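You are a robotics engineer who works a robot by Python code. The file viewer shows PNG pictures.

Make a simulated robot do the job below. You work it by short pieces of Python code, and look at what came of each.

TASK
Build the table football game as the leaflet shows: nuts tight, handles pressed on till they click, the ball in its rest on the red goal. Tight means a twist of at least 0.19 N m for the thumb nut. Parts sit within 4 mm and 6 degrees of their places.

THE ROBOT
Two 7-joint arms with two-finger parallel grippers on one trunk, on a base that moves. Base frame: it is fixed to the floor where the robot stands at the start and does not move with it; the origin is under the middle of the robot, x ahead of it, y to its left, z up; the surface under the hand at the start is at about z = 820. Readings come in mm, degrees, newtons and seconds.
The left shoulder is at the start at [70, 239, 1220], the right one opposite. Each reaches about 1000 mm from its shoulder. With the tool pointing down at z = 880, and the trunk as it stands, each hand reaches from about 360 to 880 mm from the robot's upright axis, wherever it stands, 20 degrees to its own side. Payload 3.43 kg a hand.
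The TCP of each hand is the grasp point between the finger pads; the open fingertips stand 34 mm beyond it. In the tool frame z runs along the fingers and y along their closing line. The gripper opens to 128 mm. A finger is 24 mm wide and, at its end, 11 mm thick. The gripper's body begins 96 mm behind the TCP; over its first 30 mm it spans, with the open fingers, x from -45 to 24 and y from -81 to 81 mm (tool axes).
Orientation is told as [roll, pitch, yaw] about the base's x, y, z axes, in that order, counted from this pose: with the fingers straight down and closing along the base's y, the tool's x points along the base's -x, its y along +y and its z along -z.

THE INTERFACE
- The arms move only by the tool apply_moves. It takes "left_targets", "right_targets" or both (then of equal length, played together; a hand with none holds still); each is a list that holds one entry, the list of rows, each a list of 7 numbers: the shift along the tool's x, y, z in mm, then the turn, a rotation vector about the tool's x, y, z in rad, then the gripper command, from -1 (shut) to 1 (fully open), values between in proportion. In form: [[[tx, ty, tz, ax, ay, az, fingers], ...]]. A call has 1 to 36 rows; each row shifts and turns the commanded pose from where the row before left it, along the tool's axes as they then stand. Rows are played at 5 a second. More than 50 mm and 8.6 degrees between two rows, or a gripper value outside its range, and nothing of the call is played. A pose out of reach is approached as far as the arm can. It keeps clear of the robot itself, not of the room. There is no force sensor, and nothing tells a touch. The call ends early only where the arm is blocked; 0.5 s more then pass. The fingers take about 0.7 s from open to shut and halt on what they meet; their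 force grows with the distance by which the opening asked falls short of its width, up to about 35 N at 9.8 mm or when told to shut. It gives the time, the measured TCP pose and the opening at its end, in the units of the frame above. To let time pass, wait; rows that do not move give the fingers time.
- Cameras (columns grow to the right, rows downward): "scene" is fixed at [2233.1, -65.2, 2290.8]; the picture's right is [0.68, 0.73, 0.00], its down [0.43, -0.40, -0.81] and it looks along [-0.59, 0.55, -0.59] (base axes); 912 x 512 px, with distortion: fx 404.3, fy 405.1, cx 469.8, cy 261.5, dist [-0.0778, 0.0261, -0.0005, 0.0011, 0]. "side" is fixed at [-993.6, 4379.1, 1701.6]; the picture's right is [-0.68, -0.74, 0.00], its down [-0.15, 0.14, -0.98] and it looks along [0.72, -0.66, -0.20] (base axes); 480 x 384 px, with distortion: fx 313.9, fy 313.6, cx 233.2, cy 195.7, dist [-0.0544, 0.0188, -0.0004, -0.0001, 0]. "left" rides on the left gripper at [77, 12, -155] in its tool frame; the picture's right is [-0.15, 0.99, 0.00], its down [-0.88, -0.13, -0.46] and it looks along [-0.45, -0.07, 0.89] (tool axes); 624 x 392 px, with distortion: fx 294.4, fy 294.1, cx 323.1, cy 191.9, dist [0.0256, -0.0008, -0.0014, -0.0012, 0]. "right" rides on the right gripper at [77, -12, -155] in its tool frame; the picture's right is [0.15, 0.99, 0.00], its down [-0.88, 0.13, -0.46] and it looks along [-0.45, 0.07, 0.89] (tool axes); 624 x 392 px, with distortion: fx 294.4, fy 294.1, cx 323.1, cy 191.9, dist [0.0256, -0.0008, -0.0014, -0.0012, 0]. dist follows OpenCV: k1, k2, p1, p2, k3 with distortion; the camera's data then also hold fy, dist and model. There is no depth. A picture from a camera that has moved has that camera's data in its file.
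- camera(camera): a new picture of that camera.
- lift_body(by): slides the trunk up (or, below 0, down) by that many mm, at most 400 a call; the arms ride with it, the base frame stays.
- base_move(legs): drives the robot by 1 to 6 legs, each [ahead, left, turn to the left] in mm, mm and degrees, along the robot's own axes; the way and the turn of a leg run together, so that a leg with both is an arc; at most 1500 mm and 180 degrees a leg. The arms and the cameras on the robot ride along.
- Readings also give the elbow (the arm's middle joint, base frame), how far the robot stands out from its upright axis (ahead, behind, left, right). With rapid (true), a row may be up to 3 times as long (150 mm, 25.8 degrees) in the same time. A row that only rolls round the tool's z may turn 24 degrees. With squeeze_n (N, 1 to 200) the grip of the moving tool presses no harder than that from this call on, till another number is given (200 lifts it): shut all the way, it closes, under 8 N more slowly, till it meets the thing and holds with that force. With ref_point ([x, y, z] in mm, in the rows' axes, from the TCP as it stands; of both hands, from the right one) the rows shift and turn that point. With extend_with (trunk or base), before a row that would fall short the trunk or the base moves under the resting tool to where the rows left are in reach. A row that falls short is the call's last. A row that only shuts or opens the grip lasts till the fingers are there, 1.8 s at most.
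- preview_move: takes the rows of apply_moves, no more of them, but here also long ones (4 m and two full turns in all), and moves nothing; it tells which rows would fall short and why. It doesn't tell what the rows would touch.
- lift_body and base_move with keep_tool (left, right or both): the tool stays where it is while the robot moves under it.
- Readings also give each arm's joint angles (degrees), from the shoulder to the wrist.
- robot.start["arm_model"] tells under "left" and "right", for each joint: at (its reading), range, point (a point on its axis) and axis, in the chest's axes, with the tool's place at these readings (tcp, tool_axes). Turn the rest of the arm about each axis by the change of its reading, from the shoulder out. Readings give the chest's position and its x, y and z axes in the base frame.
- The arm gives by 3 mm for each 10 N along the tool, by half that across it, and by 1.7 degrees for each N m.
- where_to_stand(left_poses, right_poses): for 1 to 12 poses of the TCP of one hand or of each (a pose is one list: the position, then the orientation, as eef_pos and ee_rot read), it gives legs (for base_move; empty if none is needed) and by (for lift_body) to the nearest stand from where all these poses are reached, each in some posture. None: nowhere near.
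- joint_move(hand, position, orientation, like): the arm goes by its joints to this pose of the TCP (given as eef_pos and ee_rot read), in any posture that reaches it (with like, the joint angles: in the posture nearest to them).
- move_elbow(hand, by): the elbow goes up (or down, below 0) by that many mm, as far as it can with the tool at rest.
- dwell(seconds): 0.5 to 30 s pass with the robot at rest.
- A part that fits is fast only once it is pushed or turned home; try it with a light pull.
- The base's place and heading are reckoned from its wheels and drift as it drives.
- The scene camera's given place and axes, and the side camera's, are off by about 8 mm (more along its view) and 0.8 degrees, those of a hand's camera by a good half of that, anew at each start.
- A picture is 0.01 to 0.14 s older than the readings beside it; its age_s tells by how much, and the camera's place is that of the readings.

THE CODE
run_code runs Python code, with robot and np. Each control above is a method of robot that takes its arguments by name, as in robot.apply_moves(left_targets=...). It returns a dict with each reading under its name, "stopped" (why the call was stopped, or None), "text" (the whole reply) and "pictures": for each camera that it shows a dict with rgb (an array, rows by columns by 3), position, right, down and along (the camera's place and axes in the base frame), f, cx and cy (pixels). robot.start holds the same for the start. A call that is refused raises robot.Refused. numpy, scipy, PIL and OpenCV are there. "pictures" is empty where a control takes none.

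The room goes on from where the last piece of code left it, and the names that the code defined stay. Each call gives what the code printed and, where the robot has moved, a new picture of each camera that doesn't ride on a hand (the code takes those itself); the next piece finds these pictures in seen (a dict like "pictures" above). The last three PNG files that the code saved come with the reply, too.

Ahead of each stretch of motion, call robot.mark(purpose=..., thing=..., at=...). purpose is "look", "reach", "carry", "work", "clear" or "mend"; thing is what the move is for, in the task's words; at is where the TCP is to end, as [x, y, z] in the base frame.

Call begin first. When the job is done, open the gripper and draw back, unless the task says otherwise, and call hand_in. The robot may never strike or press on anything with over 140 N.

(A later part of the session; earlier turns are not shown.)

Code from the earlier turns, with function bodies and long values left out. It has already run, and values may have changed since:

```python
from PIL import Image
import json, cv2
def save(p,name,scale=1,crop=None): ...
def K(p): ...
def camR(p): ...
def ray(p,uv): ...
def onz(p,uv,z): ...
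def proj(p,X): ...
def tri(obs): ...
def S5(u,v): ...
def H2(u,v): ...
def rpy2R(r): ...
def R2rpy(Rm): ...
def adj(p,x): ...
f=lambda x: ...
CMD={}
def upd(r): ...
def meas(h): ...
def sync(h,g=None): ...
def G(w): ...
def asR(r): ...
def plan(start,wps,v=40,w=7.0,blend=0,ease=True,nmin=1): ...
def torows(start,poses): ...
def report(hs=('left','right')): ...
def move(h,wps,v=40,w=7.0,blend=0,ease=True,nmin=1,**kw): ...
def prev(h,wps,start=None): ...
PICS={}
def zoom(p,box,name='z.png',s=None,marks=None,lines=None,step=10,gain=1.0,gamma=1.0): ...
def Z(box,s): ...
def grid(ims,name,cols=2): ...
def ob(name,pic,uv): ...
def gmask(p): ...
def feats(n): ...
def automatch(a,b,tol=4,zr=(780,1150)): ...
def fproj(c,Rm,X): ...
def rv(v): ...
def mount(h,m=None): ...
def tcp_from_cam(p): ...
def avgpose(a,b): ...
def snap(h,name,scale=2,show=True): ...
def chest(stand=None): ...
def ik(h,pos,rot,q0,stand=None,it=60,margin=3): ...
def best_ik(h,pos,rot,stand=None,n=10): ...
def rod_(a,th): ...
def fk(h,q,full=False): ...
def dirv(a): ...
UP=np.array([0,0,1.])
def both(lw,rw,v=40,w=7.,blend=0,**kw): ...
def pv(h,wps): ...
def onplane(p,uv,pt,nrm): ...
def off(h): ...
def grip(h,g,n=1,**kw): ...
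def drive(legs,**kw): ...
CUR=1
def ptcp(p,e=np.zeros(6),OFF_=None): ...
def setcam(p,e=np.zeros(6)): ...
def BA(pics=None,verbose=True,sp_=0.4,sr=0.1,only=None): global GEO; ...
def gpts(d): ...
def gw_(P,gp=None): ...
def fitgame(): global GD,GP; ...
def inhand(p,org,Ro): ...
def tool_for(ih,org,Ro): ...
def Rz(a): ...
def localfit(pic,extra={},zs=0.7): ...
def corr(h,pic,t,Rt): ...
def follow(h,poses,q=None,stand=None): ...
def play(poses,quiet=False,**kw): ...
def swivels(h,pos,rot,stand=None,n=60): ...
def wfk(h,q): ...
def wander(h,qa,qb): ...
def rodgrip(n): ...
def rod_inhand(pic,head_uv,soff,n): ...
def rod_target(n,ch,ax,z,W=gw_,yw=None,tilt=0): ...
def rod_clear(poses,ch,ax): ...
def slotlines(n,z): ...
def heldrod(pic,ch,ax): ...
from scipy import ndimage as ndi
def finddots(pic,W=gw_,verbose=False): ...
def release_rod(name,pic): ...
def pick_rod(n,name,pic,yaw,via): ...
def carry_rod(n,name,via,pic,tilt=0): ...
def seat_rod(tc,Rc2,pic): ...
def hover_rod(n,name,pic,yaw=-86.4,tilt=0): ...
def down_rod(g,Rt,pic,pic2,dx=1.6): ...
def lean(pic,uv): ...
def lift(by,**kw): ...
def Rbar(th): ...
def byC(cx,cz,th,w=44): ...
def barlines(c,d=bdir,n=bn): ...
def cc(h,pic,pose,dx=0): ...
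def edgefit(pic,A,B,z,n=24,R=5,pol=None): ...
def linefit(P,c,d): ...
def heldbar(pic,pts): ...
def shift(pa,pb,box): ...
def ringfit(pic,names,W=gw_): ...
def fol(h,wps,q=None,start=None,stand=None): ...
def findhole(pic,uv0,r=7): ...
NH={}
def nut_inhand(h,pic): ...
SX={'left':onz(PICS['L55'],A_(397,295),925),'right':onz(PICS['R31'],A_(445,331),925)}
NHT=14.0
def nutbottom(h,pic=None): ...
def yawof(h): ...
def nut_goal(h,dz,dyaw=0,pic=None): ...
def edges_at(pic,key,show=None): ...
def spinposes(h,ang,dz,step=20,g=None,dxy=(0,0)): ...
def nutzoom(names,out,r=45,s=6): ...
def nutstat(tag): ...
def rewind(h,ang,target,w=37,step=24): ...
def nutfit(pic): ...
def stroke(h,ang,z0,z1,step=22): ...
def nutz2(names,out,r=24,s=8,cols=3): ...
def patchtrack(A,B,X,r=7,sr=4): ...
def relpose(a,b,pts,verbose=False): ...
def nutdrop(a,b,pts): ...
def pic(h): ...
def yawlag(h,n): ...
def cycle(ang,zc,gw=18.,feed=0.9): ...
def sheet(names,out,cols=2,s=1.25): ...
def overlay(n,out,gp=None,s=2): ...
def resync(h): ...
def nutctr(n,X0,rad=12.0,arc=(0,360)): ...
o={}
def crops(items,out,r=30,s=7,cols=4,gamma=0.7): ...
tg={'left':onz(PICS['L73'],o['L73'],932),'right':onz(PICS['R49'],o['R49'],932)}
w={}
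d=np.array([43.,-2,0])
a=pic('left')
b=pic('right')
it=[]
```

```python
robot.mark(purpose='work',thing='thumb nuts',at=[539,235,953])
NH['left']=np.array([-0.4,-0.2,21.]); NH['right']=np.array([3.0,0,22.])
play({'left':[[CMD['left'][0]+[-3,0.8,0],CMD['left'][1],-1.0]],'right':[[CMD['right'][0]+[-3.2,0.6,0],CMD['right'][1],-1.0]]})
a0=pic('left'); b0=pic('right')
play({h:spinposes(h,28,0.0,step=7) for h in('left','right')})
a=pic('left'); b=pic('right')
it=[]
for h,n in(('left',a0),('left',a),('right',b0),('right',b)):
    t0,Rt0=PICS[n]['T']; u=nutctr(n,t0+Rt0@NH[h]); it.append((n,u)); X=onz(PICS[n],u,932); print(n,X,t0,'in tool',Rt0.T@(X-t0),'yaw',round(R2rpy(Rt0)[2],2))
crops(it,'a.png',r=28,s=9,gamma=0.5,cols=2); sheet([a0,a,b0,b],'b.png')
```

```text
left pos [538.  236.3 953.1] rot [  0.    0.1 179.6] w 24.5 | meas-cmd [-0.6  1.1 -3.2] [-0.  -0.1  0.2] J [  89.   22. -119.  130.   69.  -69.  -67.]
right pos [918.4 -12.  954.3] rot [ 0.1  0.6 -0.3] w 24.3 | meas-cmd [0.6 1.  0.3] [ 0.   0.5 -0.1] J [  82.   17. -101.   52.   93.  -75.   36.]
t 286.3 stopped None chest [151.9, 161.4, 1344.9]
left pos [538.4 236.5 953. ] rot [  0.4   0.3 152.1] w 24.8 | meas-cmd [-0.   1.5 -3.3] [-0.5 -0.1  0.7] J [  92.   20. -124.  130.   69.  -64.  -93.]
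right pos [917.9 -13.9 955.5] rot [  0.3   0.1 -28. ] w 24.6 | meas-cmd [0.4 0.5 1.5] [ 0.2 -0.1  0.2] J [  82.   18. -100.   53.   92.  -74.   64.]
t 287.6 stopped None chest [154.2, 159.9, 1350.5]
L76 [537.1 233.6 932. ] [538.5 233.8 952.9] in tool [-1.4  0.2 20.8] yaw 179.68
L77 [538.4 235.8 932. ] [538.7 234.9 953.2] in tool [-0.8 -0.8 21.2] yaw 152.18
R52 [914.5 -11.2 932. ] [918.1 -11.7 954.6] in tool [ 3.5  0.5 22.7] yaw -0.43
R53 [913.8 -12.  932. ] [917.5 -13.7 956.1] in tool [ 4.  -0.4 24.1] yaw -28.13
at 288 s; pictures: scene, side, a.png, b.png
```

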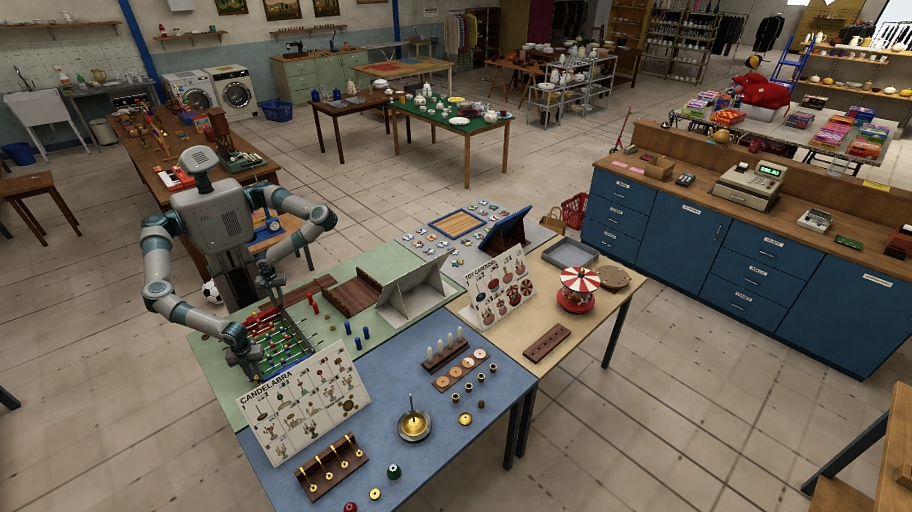

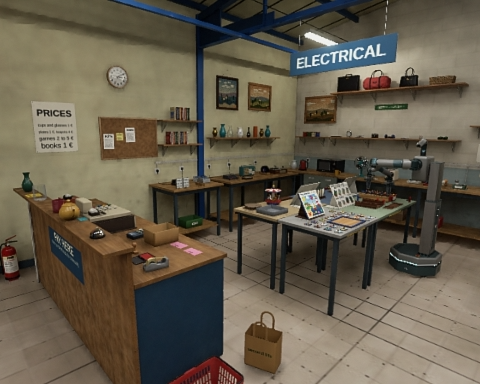

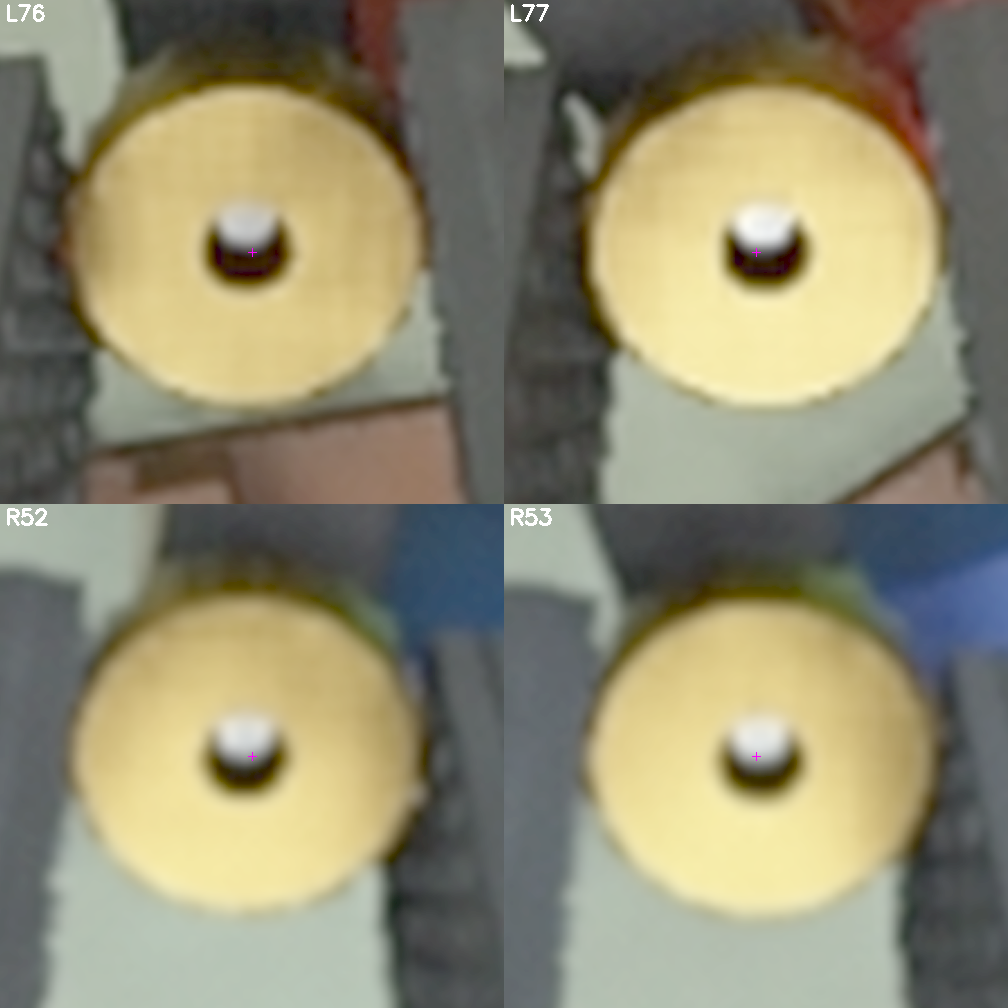

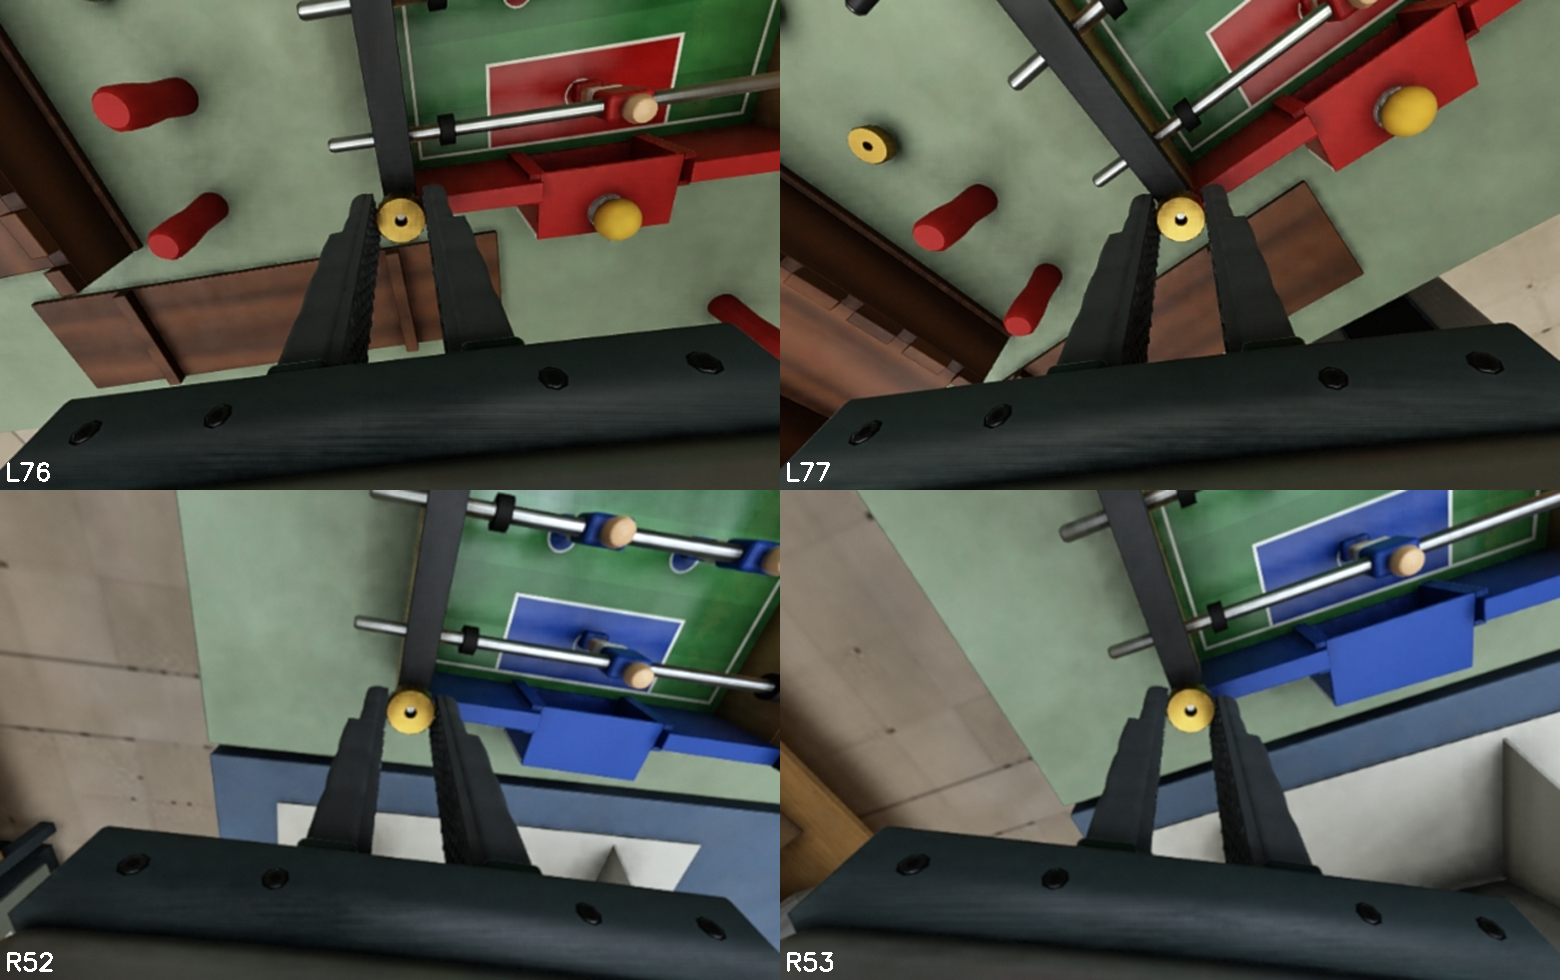

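```python
def polar(n,u,z=932.,rs=np.arange(10.5,14.6,.1),ths=np.arange(-180,180,1.)):
    p=PICS[n]; t0,Rt0=p['T']; X=onz(p,u,z); th=np.radians(ths)
    D=-np.outer(np.cos(th),Rt0[:,0])+np.outer(np.sin(th),Rt0[:,1])   # 0 = picture's bottom, + toward the right
    P=(X+rs[:,None,None]*D[None]).reshape(-1,3); g=proj(p,P)
    return np.stack([ndi.map_coordinates(p['rgb'][...,k].astype(float),[g[:,1],g[:,0]],order=3).reshape(len(rs),len(ths)) for k in range(3)],2)
def knurl(n,u,span=55,show=None):
    ths=np.arange(-span,span+.1,1.); im=polar(n,u,ths=ths); gsum=im[...,:2].mean(2)
    # darkest band round the rim
    s=gsum[8:32].mean(0); s=s-ndi.uniform_filter1d(s,20,mode='nearest'); w=np.hanning(len(s))**.5
    best=[]
    for N in (16,18,20,24):
        c=(s*w*np.exp(1j*np.radians(ths*N))).sum()/w.sum()*2; best.append((N,round(abs(c),2),round((np.degrees(np.angle(-c))/N),1)))
    return im,best
ims=[]
for n,u in it:
    im,b_=knurl(n,u); print(n,b_); ims.append(cv2.resize(np.clip(im,0,255).astype(np.uint8),None,fx=8,fy=4,interpolation=cv2.INTER_CUBIC))
for n in ['L60','L61','L64','R36','R37','R40']:
    t0,Rt0=PICS[n]['T']; u=nutctr(n,t0+Rt0@[0,0,22]); im,b_=knurl(n,u); print(n,b_)
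Image.fromarray(np.vstack(ims)).save('a.png')
```

```text
L76 [(16, np.float64(4.27), np.float64(-8.8)), (18, np.float64(3.52), np.float64(-7.7)), (20, np.float64(0.87), np.float64(-3.8)), (24, np.float64(1.66), np.float64(2.1))]
L77 [(16, np.float64(2.65), np.float64(-6.6)), (18, np.float64(1.55), np.float64(-6.6)), (20, np.float64(1.28), np.float64(-8.1)), (24, np.float64(0.55), np.float64(-6.7))]
R52 [(16, np.float64(3.68), np.float64(-9.7)), (18, np.float64(1.77), np.float64(-9.2)), (20, np.float64(0.94), np.float64(6.2)), (24, np.float64(0.53), np.float64(5.9))]
R53 [(16, np.float64(3.14), np.float64(-5.2)), (18, np.float64(3.09), np.float64(-5.9)), (20, np.float64(2.34), np.float64(-7.3)), (24, np.float64(0.77), np.float64(6.3))]
L60 [(16, np.float64(5.56), np.float64(5.0)), (18, np.float64(3.63), np.float64(4.1)), (20, np.float64(1.28), np.float64(4.9)), (24, np.float64(1.17), np.float64(-4.3))]
L61 [(16, np.float64(6.59), np.float64(3.7)), (18, np.float64(3.91), np.float64(4.4)), (20, np.float64(2.91), np.float64(6.6)), (24, np.float64(2.3), np.float64(6.8))]
L64 [(16, np.float64(6.45), np.float64(10.4)), (18, np.float64(4.31), np.float64(9.4)), (20, np.float64(2.22), np.float64(7.5)), (24, np.float64(1.52), np.float64(-4.0))]
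R36 [(16, np.float64(5.96), np.float64(8.6)), (18, np.float64(4.26), np.float64(6.9)), (20, np.float64(0.77), np.float64(1.5)), (24, np.float64(2.01), np.float64(-2.5))]
R37 [(16, np.float64(3.2), np.float64(8.8)), (18, np.float64(3.16), np.float64(8.5)), (20, np.float64(0.98), np.float64(4.9)), (24, np.float64(2.25), np.float64(-0.7))]
R40 [(16, np.float64(5.36), np.float64(-7.8)), (18, np.float64(3.36), np.float64(-8.1)), (20, np.float64(0.77), np.float64(8.2)), (24, np.float64(2.94), np.float64(-3.4))]
at 288 s; pictures: a.png
```

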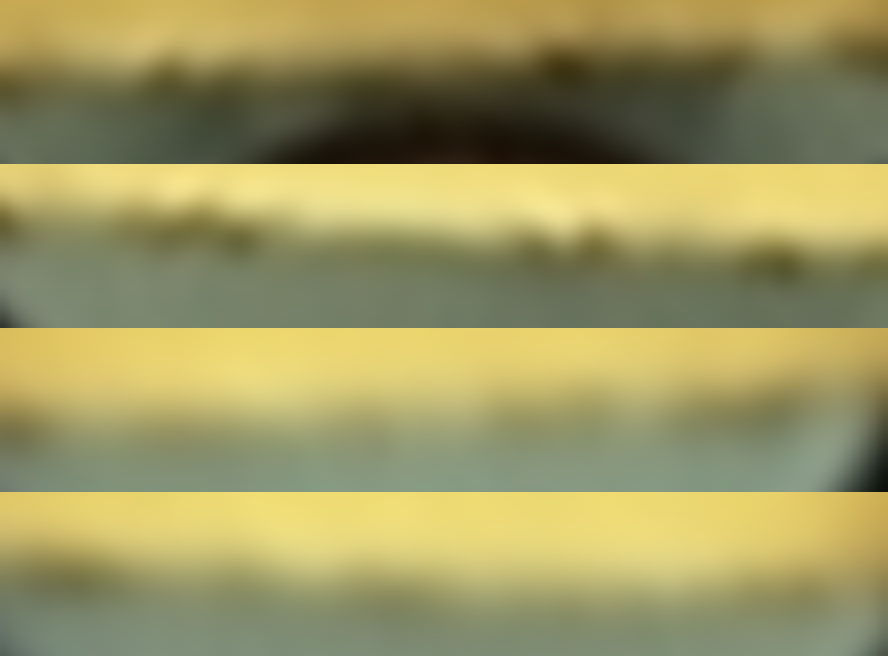

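```python
play({h:spinposes(h,11.25,0.0,step=4) for h in('left','right')})
a2=pic('left'); b2=pic('right')
def holectr(n,u):
    """centre of the nut's top from its left, right and near rim and the hole's outline"""
    p=PICS[n]; im=p['rgb'].astype(float); yel=im[...,0]-im[...,2]*0.95
    X0=onz(p,u,932.); th=np.radians(np.arange(0,360,6.)); C=np.c_[np.cos(th),np.sin(th),0*th]
    a=proj(p,X0+C*4.3); b=proj(p,X0+C*2.2); f=lambda g:ndi.map_coordinates(yel,[g[:,1],g[:,0]],order=3,mode='nearest')
    hi=np.median(f(proj(p,X0+C*7)))
    ds=np.array([(i,j) for i in np.arange(-2.5,2.51,.25) for j in np.arange(-2.5,2.51,.25)])
    r=9; u0=np.round(u).astype(int); g=yel[u0[1]-r:u0[1]+r+1,u0[0]-r:u0[0]+r+1]; yy,xx=np.mgrid[-r:r+1,-r:r+1]
    w=np.clip((0.75*hi-g)/(0.45*hi),0,1)*(np.hypot(xx,yy)<8.5)
    return u0+np.array([(w*xx).sum(),(w*yy).sum()])/w.sum()
it=[]
for h,n in(('left',a0),('left',a),('left',a2),('right',b0),('right',b),('right',b2)):
    t0,Rt0=PICS[n]['T']; u=nutctr(n,t0+Rt0@NH[h]); u=holectr(n,holectr(n,u)); it.append((n,u)); print(n,u.round(2).tolist(),knurl(n,u)[1][0],'yaw',round(R2rpy(Rt0)[2],2))
crops(it,'a.png',r=26,s=9,gamma=0.7,cols=3)
```

```text
left pos [538.5 236.3 953.3] rot [  0.2   0.  141.2] w 24.8 | meas-cmd [ 0.1  1.3 -3. ] [-0.2  0.1  1. ] J [  94.   19. -125.  130.   70.  -63. -104.]
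right pos [917.9 -14.3 954.4] rot [  0.2   0.1 -38.9] w 24.7 | meas-cmd [0.8 0.6 0.4] [ 0.1 -0.1  0.5] J [  83.   18. -103.   53.   93.  -74.   75.]
t 288.8 stopped None chest [152.2, 160.0, 1346.0]
L76 [320.45, 175.91] (16, np.float64(3.57), np.float64(-7.4)) yaw 179.68
L77 [320.37, 175.21] (16, np.float64(2.94), np.float64(-9.0)) yaw 152.18
L78 [320.35, 175.21] (16, np.float64(3.24), np.float64(0.7)) yaw 141.17
R52 [328.12, 177.33] (16, np.float64(3.58), np.float64(-8.0)) yaw -0.43
R53 [328.23, 175.99] (16, np.float64(3.15), np.float64(-7.0)) yaw -28.13
R54 [328.39, 175.14] (16, np.float64(3.25), np.float64(5.6)) yaw -39.06
at 289 s; pictures: scene, side, a.png
```

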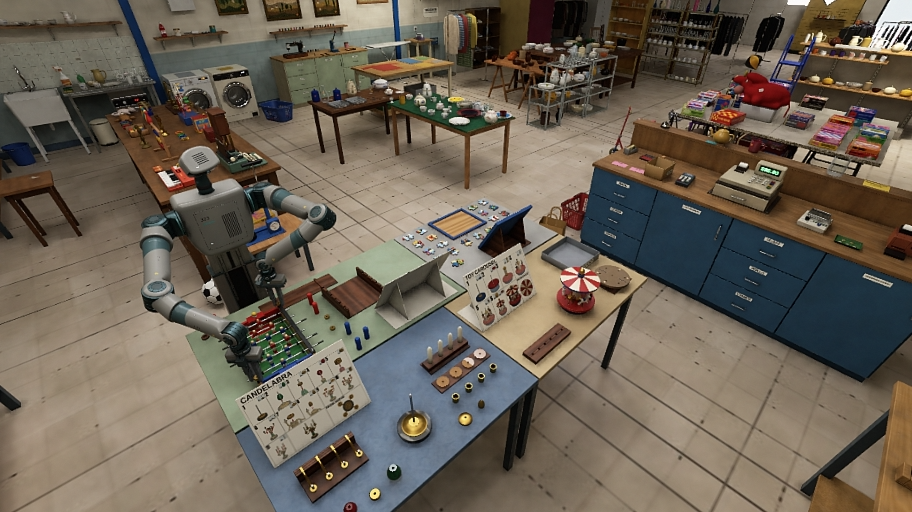

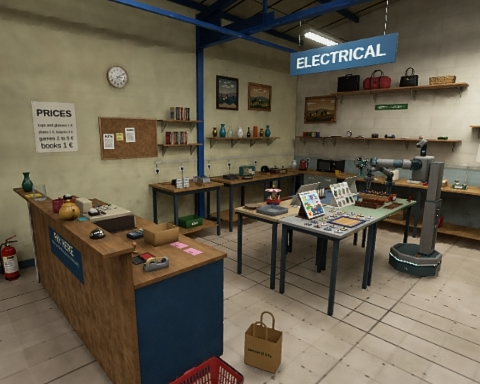

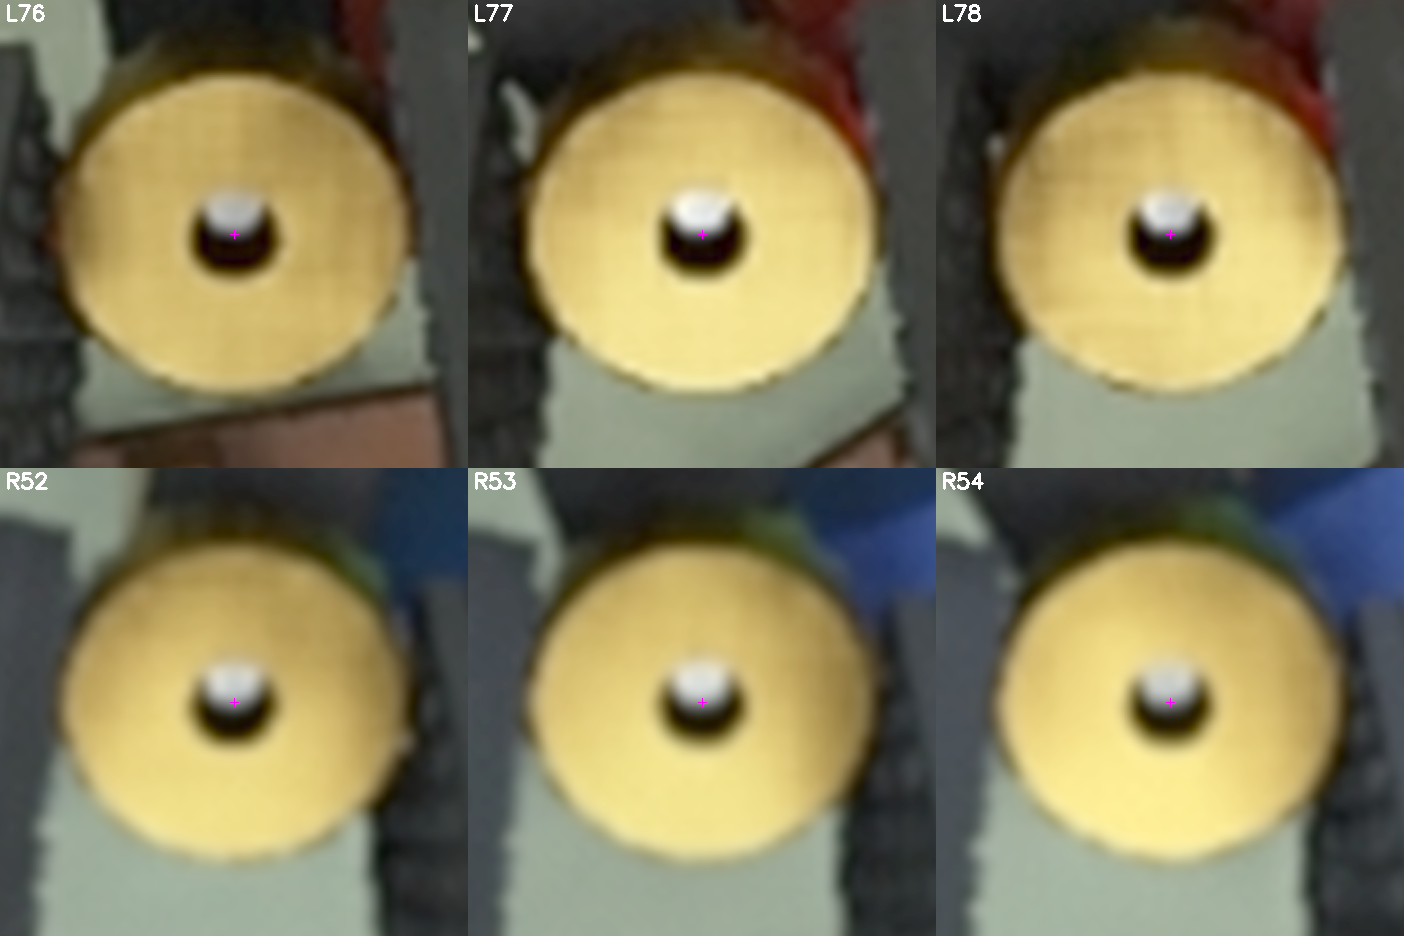

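```python
it=[]
for n in ['L61','L64','L66','L68','L69','L70','L74','L78','R37','R40','R42','R44','R45','R50','R54']:
    t0,Rt0=PICS[n]['T']; u=nutctr(n,t0+Rt0@[1,0,22]); u=holectr(n,holectr(n,u)); it.append((n,u))
crops(it,'a.png',r=9,s=11,gamma=0.6,cols=8)
for n,nm in (('L77','nut3'),('L60','nut3'),('L60','nut4'),('L59','nut3'),('L59','nut4')):
    X=[679.6,403.9,834] if nm=='nut3' else [770.5,387.4,834]
    u=findhole(n,proj(PICS[n],X),6) if proj(PICS[n],X)[0]<617 else None
    if u is not None: print(n,nm,onz(PICS[n],u,834))
```

```text
L77 nut3 [679.7 404.3 834. ]
L60 nut3 [679.7 405.3 834. ]
L60 nut4 [770.9 388.8 834. ]
L59 nut3 [680.7 403.5 834. ]
at 289 s; pictures: a.png
```

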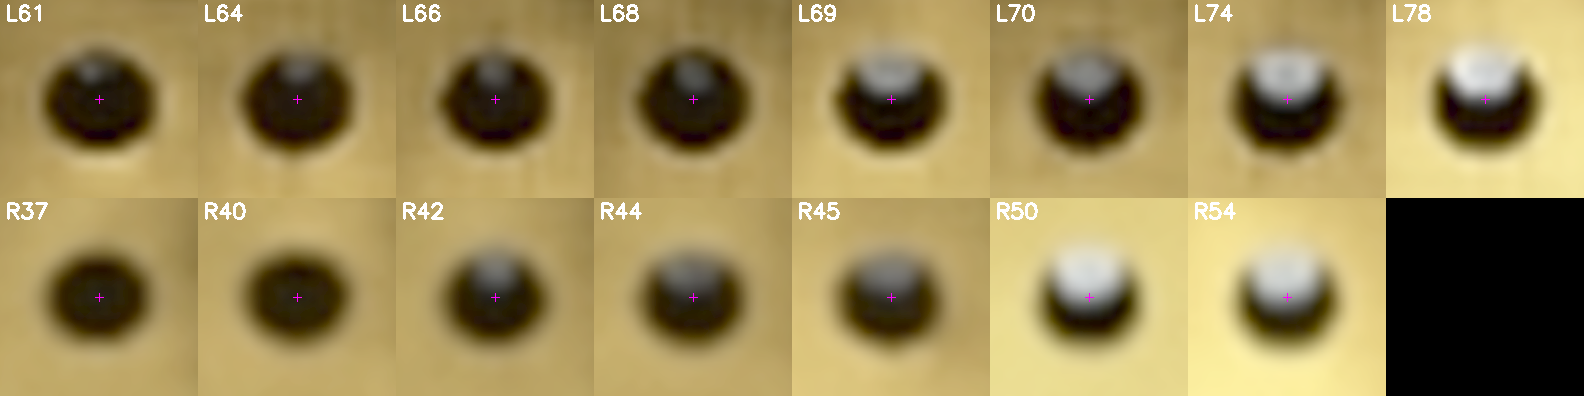

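```python
print(CUR, chest(None)[0])
RL=CMD['left'][1]
def yawR(y): return rpy2R([0,0,y])
q,cur=fol('left',[([538,236,1000],yawR(160),None),([610,330,990],yawR(260),None),([679.8,404.2,900],yawR(370),None),([679.8,404.2,856.5],None,None),([679.8,404.2,990],None,None),([535,-6,990],None,None),([535,-6,958],None,None),(None,yawR(260),None),(None,yawR(150),None),(None,yawR(50),None),([535,-6,1000],None,None),([650,200,1000],yawR(200),None),([770.7,388,900],yawR(360),None),([770.7,388,856],None,None),([770.7,388,990],None,None),([918,229,990],None,None),([918,229,955],None,None)])
```

```text
1 [ 152.2  160.  1346. ]
   [ 538.  236. 1000.] [  0.   0. 160.] J [  97.   22. -120.  133.   76.  -66.  -87.] err 0.0 elbow [ 626.  528. 1382.]
   [610. 330. 990.] [   0.    0. -100.] J [  93.   39. -115.  126.   77.  -70.  -11.] err 0.3 elbow [ 571.  643. 1348.]
   [680. 404. 900.] [ 0.  0. 10.] J [  78.   45. -108.  108.   73.  -68.   78.] err 0.3 elbow [ 535.  678. 1272.]
   [680. 404. 856.] [ 0.  0. 10.] J [  75.   43. -109.  104.   70.  -64.   77.] err 0.0 elbow [ 537.  668. 1248.]
   [680. 404. 990.] [ 0.  0. 10.] J [  87.   48. -105.  114.   80.  -75.   78.] err 0.0 elbow [ 529.  692. 1320.]
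   [535.  -6. 990.] [ 0.  0. 10.] J [  81.   -7. -101.  104.   79.  -83.  123.] err 0.0 elbow [ 633.  314. 1272.]
   [535.  -6. 958.] [ 0.  0. 10.] J [  78.   -7. -103.  102.   76.  -81.  122.] err 0.0 elbow [ 629.  314. 1253.]
   [535.  -6. 958.] [   0.    0. -100.] J [  85.   -9. -110.  102.   81.  -72.   14.] err 0.2 elbow [ 634.  299. 1301.]
   [535.  -6. 958.] [  0.   0. 150.] J [  90.  -11. -114.  102.   84.  -66.  -95.] err 0.2 elbow [ 633.  287. 1332.]
   [535.  -6. 958.] [ 0.  0. 50.] J [ 110.  -22. -133.  110.   81.  -36. -171.] err 128.3 elbow [ 590.  214. 1460.]
   [ 535.   -6. 1000.] [ 0.  0. 50.] J [ 113.  -18. -127.  114.   81.  -41. -171.] err 68.0 elbow [ 580.  244. 1521.]
   [ 650.  200. 1000.] [   0.    0. -160.] J [ 103.   15. -124.  112.   90.  -57.  -67.] err 85.0 elbow [ 633.  483. 1421.]
   [771. 388. 900.] [0. 0. 0.] J [  93.   30. -131.   90.   94.  -51.   57.] err 0.3 elbow [ 601.  591. 1347.]
   [771. 388. 856.] [0. 0. 0.] J [  89.   29. -131.   86.   92.  -48.   57.] err 0.0 elbow [ 606.  580. 1316.]
   [771. 388. 990.] [0. 0. 0.] J [ 102.   33. -129.   96.   98.  -57.   57.] err 0.0 elbow [ 587.  609. 1404.]
   [918. 229. 990.] [0. 0. 0.] J [  90.    4. -119.   47.  112.  -69.   38.] err 0.2 elbow [ 648.  402. 1333.]
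   [918. 229. 955.] [0. 0. 0.] J [  87.    3. -120.   43.  111.  -68.   37.] err 0.1 elbow [ 646.  393. 1308.]
at 289 s; pictures: none, as the robot has not moved
```

```python
robot.mark(purpose='clear',thing='thumb nuts',at=[538,236,985])
play({h:[[CMD[h][0],CMD[h][1],G(42)]] for h in('left','right')},quiet=True)
a=pic('left'); b=pic('right')
for h in('left','right'): print(h,off(h),yawlag(h,a if h=='left' else b))
CMD['left'][0]=CMD['left'][0]+[0,0,-2.]
robot.mark(purpose='reach',thing='thumb nut',at=[680,404,900])
pL=CMD['left'][0]; pR=CMD['right'][0]
lw=[(pL+[0,0,32],yawR(150),G(42)),([600,315,1000],yawR(270),None),([675,398,965],yawR(20),None),([679.8,404.2,902],yawR(45),None)]
play({'left':plan(CMD['left'],lw,25,15,20),'right':plan(CMD['right'],[(pR+[0,0,55],None,None)],20,8)},rapid=True)
n=pic('left'); p=PICS[n]; u=findhole(n,proj(p,[679.8,404.2,834]),7); X=onz(p,u,834); print(n,X,p['T'][0]); save(p,'a.png',2)
```

```text
left [ 0.4  1.8 -2. ] 0.46791062760371155
right [0.7 0.1 2.1] -0.2509672414881851
left pos [677.8 405.7 902. ] rot [ 0.  -0.2 45.6] w 41.4 | meas-cmd [-2.   1.5  0. ] [ 0.1 -0.1  0.6] J [  78.   46. -107.  110.   72.  -70.  114.]
right pos [ 918.5  -13.  1009.7] rot [  0.1   0.2 -39.7] w 42.6 | meas-cmd [1.4 1.9 0.7] [ 0.1  0.1 -0.3] J [  87.   19. -102.   57.   95.  -78.   77.]
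t 295.0 stopped None chest [152.3, 161.7, 1344.7]
L80 [679.4 404.2 834. ] [677.4 405.3 902.7]
at 295 s; pictures: scene, side, a.png
```

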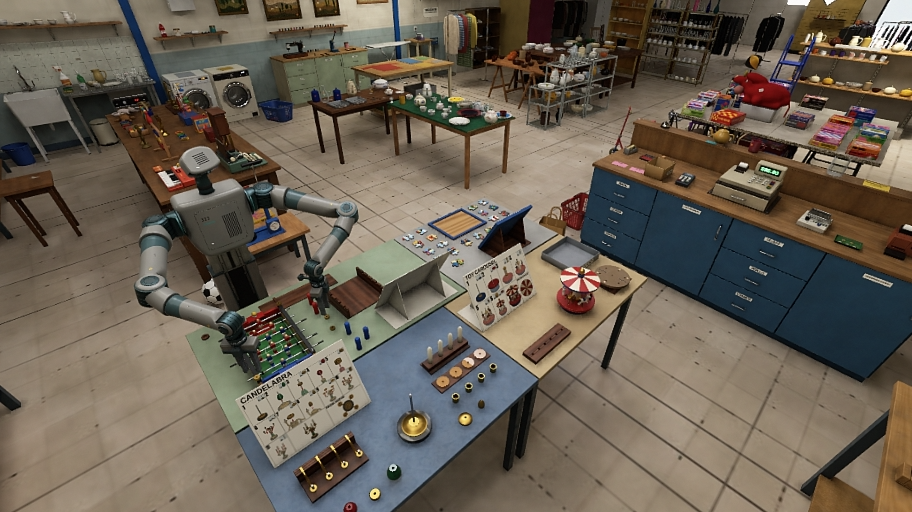

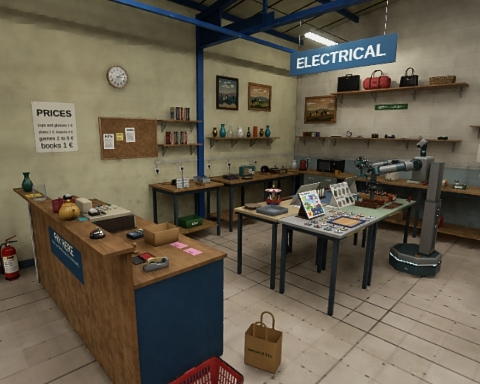

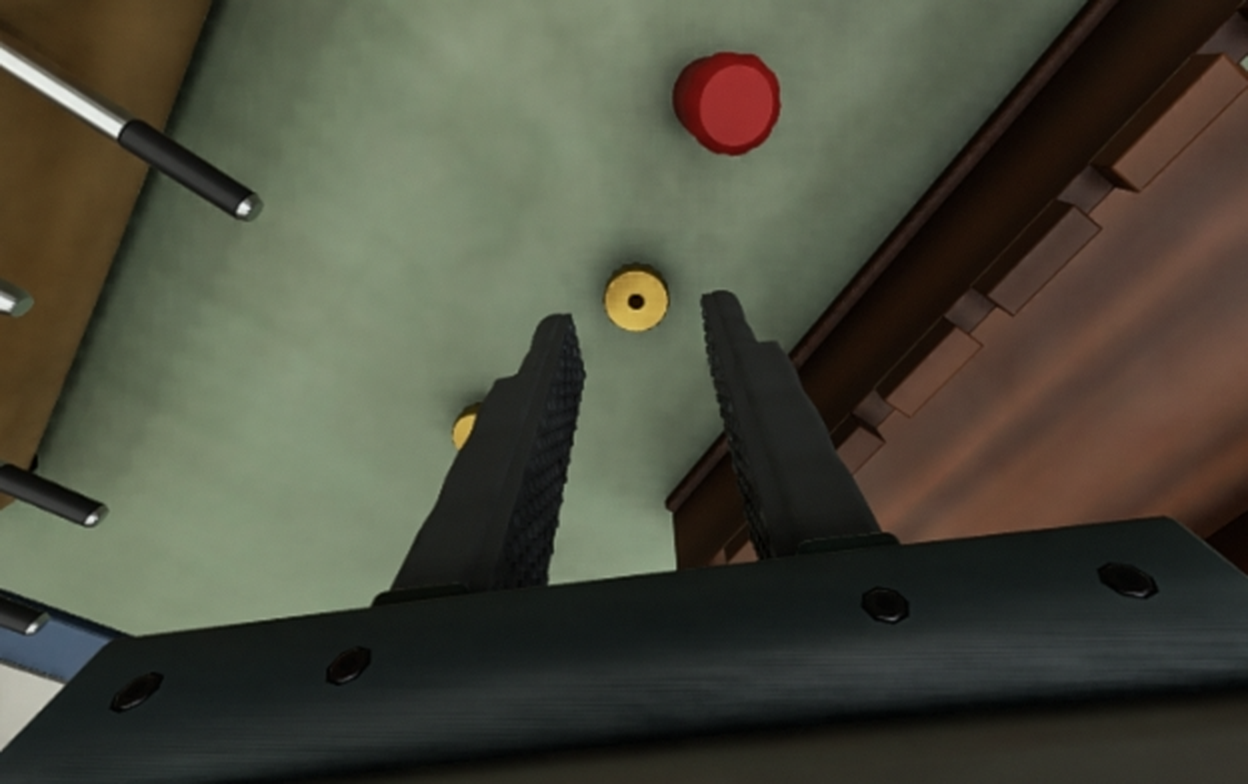

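```python
robot.mark(purpose='reach',thing='thumb nut',at=[679.4,404.2,856.5])
t=PICS['L80']['T'][0]; d=np.array([679.4,404.2,857.0])-t; d[:2]*=0.8
move('left',[(CMD['left'][0]+d*[1,1,.5],None,G(38)),(CMD['left'][0]+d,None,G(36))],v=14,blend=5)
n=pic('left'); p=PICS[n]; t0,Rt0=p['T']; u=findhole(n,proj(p,[679.4,404.2,834]),7); X=onz(p,u,834); print(n,X,t0,Rt0.T@(X-t0))
if np.abs((Rt0.T@(X-t0))[:2]).max()<2.0 and 20<(t0[2]-834)<24.5:
    grip('left',-1.0); n=pic('left'); nut_inhand('left',n)
crops([(n,proj(PICS[n],X))],'a.png',r=45,s=6)
```

```text
left pos [679.9 406.  855.2] rot [ 0.1  0.1 45.7] w 36.1 | meas-cmd [-1.5  2.7 -1.1] [-0.   0.1  0.7] J [  74.   44. -108.  105.   70.  -65.  113.]
t 296.7 stopped None chest [152.3, 162.3, 1345.7]
L81 [680.  404.8 834. ] [680.1 405.8 856.1] [ 0.8 -0.7 22.1]
left pos [680.3 405.7 855. ] rot [ 0.1  0.1 45.7] w 24.6 | meas-cmd [-1.1  2.4 -1.3] [-0.   0.1  0.7] J [  74.   43. -108.  105.   70.  -65.  113.]
t 297.3 stopped None chest [152.4, 162.2, 1345.7]
left nut in hand [ 1.4 -0.5 21.4] [319.3 172.4]
at 297 s; pictures: scene, side, a.png
```

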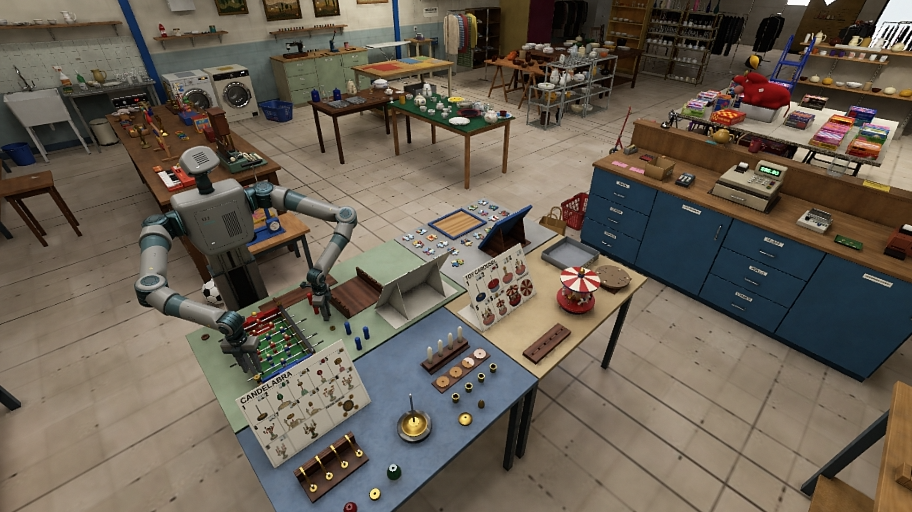

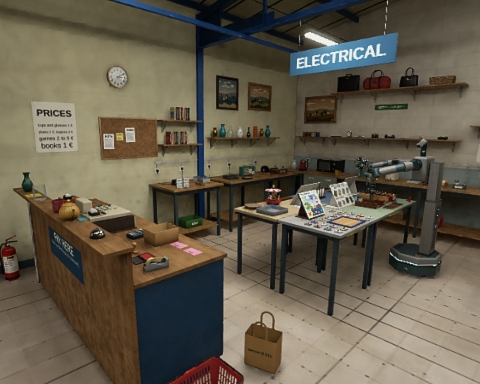

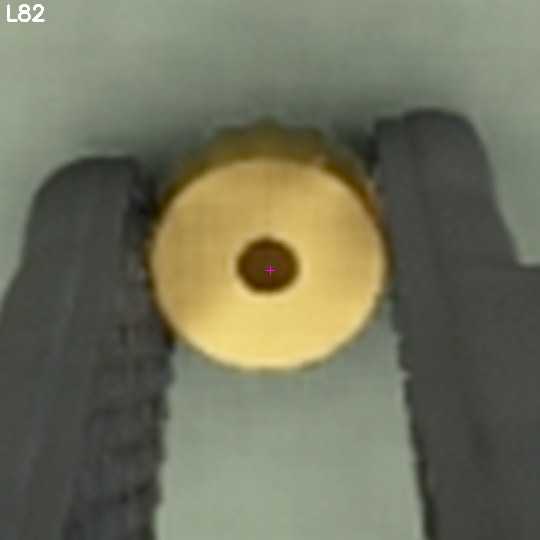

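```python
NH['left']=np.array([1.1,-0.35,21.7]); GP=np.array([726.4,111.4,-0.75])
def rebase(h,k=1.0,yaw=0.0):
    CMD[h][0]=CMD[h][0]+off(h)*k; CMD[h][1]=Rz(yaw)@CMD[h][1]
rebase('left',0.8,0.45)
S=gw_((-190,-121,924.9)); print(S)
robot.mark(purpose='carry',thing='thumb nut',at=[535,-7,957])
pL=CMD['left'][0]
move('left',[(pL+[0,-3,75],None,None),([660,345,1005],None,None),([560,60,1005],None,None),(S+[8,15,0]+UP*(35.7+16),None,None,25)],v=38,blend=35)
n=pic('left'); p=PICS[n]; save(p,'a.png',2); crops([(n,proj(p,S))],'b.png',r=30,s=10)
print(n,proj(p,S),p['T'][0])
```

```text
[534.8  -7.1 924.9]
left pos [541.9   7.3 978.5] rot [-0.1  0.  45.2] w 24.6 | meas-cmd [-0.9 -0.6  1.9] [-0.1 -0.1 -0.2] J [  80.   -5. -101.  105.   77.  -84.  157.]
t 301.2 stopped None chest [152.4, 158.9, 1345.6]
L83 [310.3 137.8] [541.8   6.9 978.4]
at 301 s; pictures: scene, side, a.png, b.png
```

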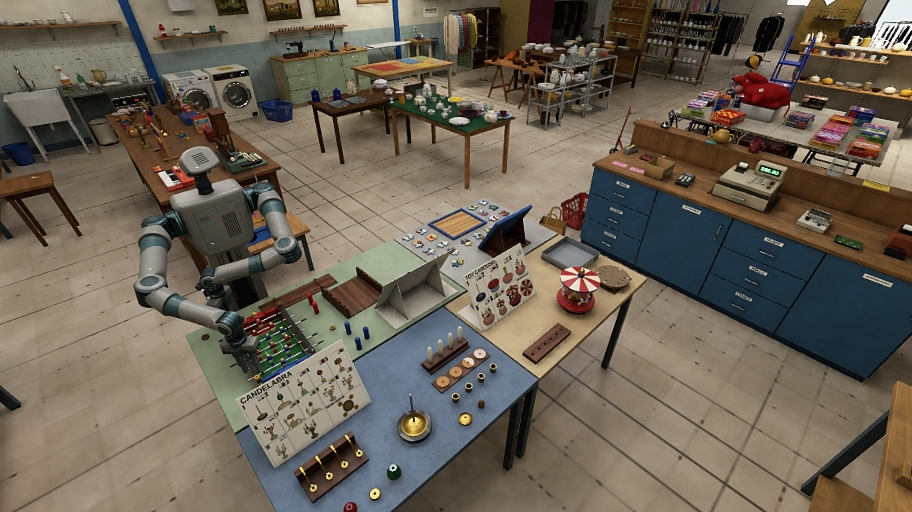

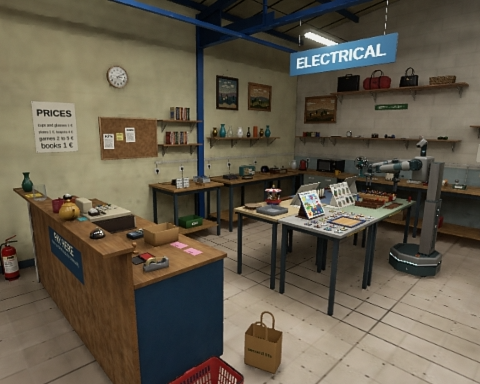

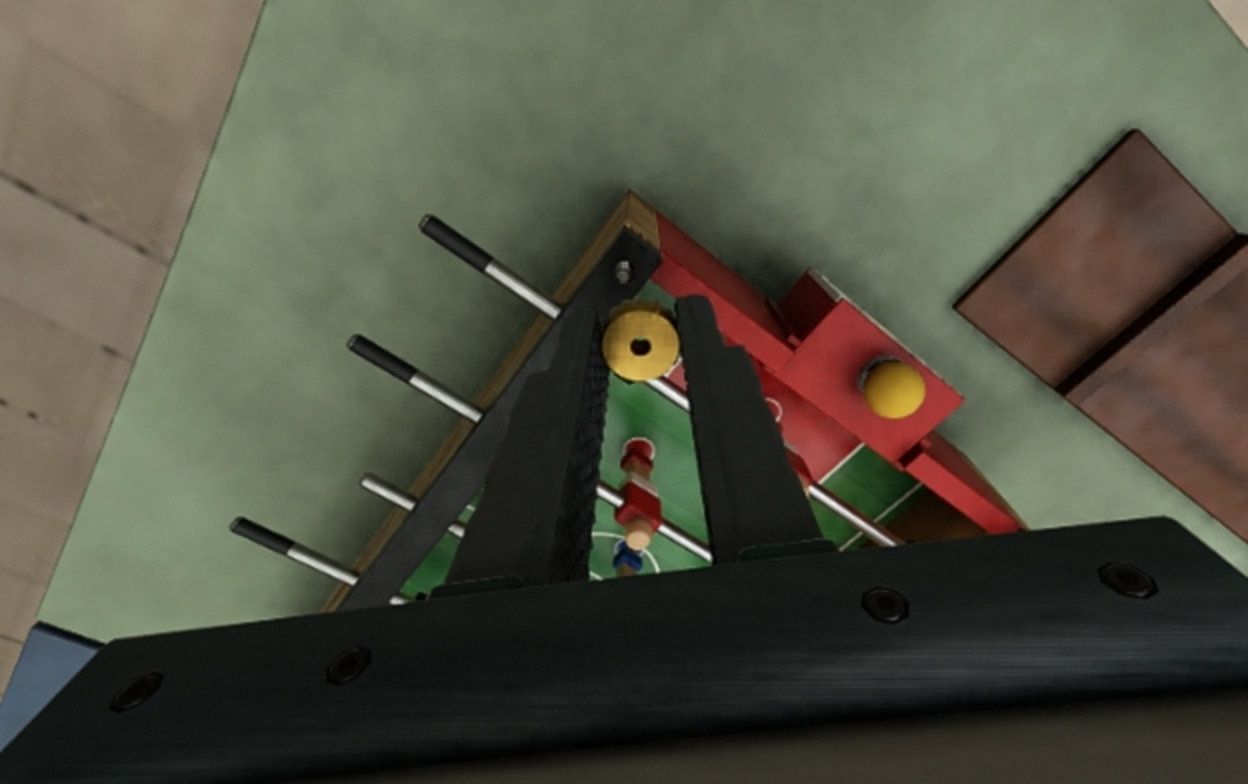

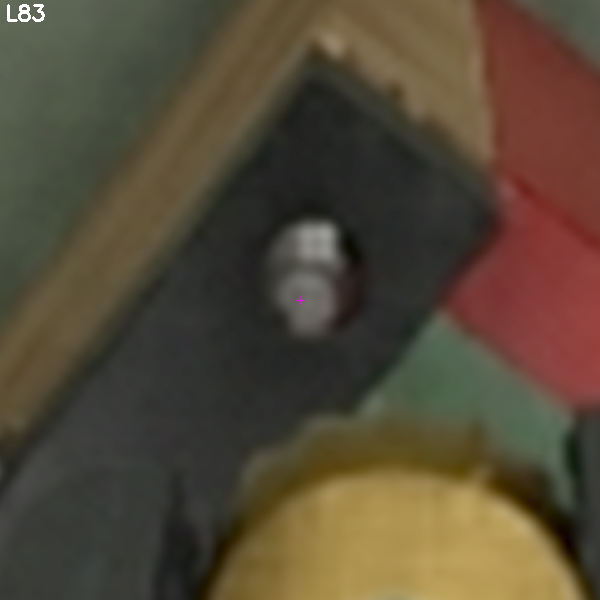

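```python
SX['left']=onz(PICS['L83'],np.array([311.1,138.0]),924.9); print(SX['left'])
t,Rt=nut_goal('left',4.0,pic='L83'); move('left',[(t,Rt,None)],v=8)
n=pic('left'); nb=nutbottom('left',n); print(n,nb,nb-SX['left'])
ptsN=[((428,222),901),((488,267),901),((355,342),901),((412,376),901),((368,482),901),((238,524),901),((290,548),901),((630,192),826),((628,228),915),((810,272),850),((963,402),905),((893,390),913),((955,308),823),((1135,130),823),((1062,390),828),((905,462),905),((37,625),820),((795,345),905),((640,537),932)]
B=relpose('L83',n,ptsN,True); c,Rm=mount('left'); Rt=camR(B)@Rm.T; t=B['position']-Rt@c; print('by picture',t+Rt@(NH['left']+[0,0,NHT])-SX['left'])
```

```text
[534.6  -6.6 924.9]
left pos [535.4  -2.7 963. ] rot [-0.1  0.  45.1] w 24.6 | meas-cmd [-0.8  1.9  0.2] [-0.1 -0.1 -0.3] J [  78.   -7. -102.  104.   76.  -83.  158.]
t 303.2 stopped None chest [152.3, 158.9, 1345.6]
L84 [534.7  -4.2 927.7] [0.1 2.3 2.8]
L83 L84 18 corr [-0.67, -1.22, -0.1, 0.06, 0.0, 0.09] rms 0.57 cam dz -15.05
by picture [-0.6  1.4  2.8]
at 303 s; pictures: scene, side
```

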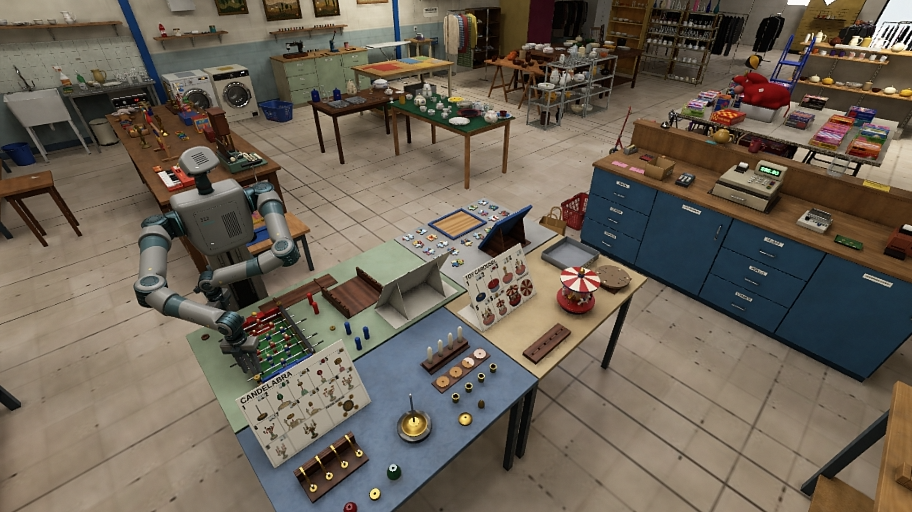

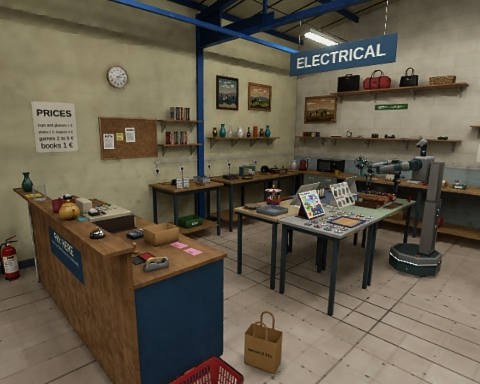

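```python
def bypic(h,ref,n,pts):
    B=relpose(ref,n,pts,False); c,Rm=mount(h); Rt=camR(B)@Rm.T; t=B['position']-Rt@c; return t,Rt
c0=CMD['left'][0]
move('left',[(c0+[0.4,-1.7,-1.0],None,None),(c0+[0.4,-1.7,-7.5],None,None)],v=2.5,ease=False)
n=pic('left'); t,Rt=bypic('left','L83',n,ptsN); print(n,nutbottom('left',n)-SX['left'],'by picture',t+Rt@(NH['left']+[0,0,NHT])-SX['left'])
t0,Rt0=PICS[n]['T']; u=findhole(n,proj(PICS[n],t0+Rt0@NH['left']),8); print(u); crops([(n,u)],'a.png',r=45,s=6)
```

```text
left pos [536.1  -4.1 955.7] rot [ 0.   0.1 45.2] w 24.6 | meas-cmd [-0.5  2.2  0.4] [-0.1  0.1 -0.2] J [  77.   -7. -102.  102.   75.  -83.  157.]
t 304.3 stopped None chest [151.9, 159.2, 1345.7]
L85 [ 0.6  0.7 -4.5] by picture [-0.1 -0.4 -3.7]
[319.8 172.7]
at 304 s; pictures: scene, side, a.png
```

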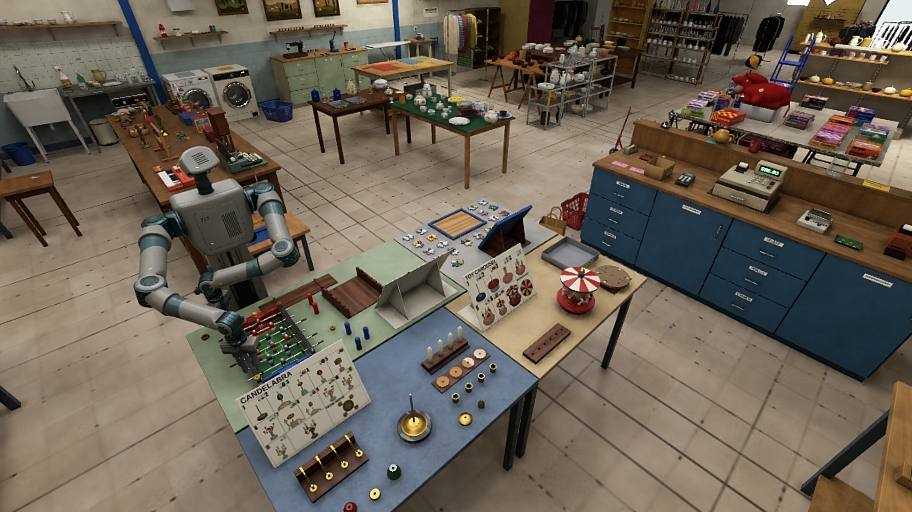

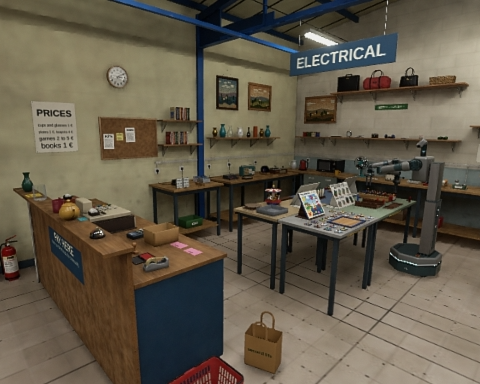

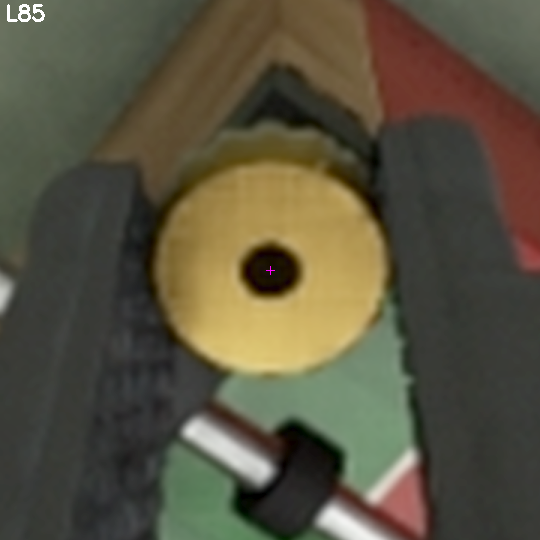

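```python
robot.mark(purpose='work',thing='thumb nut',at=[535,-5,954])
z=CMD['left'][0][2]; ps=stroke('left',325,z-1.2,z-2.6)
print(robot.preview_move(left_targets=[torows(CMD['left'],ps)])['text'])
```

```text
every row is in reach
at 304 s; pictures: scene, side
```

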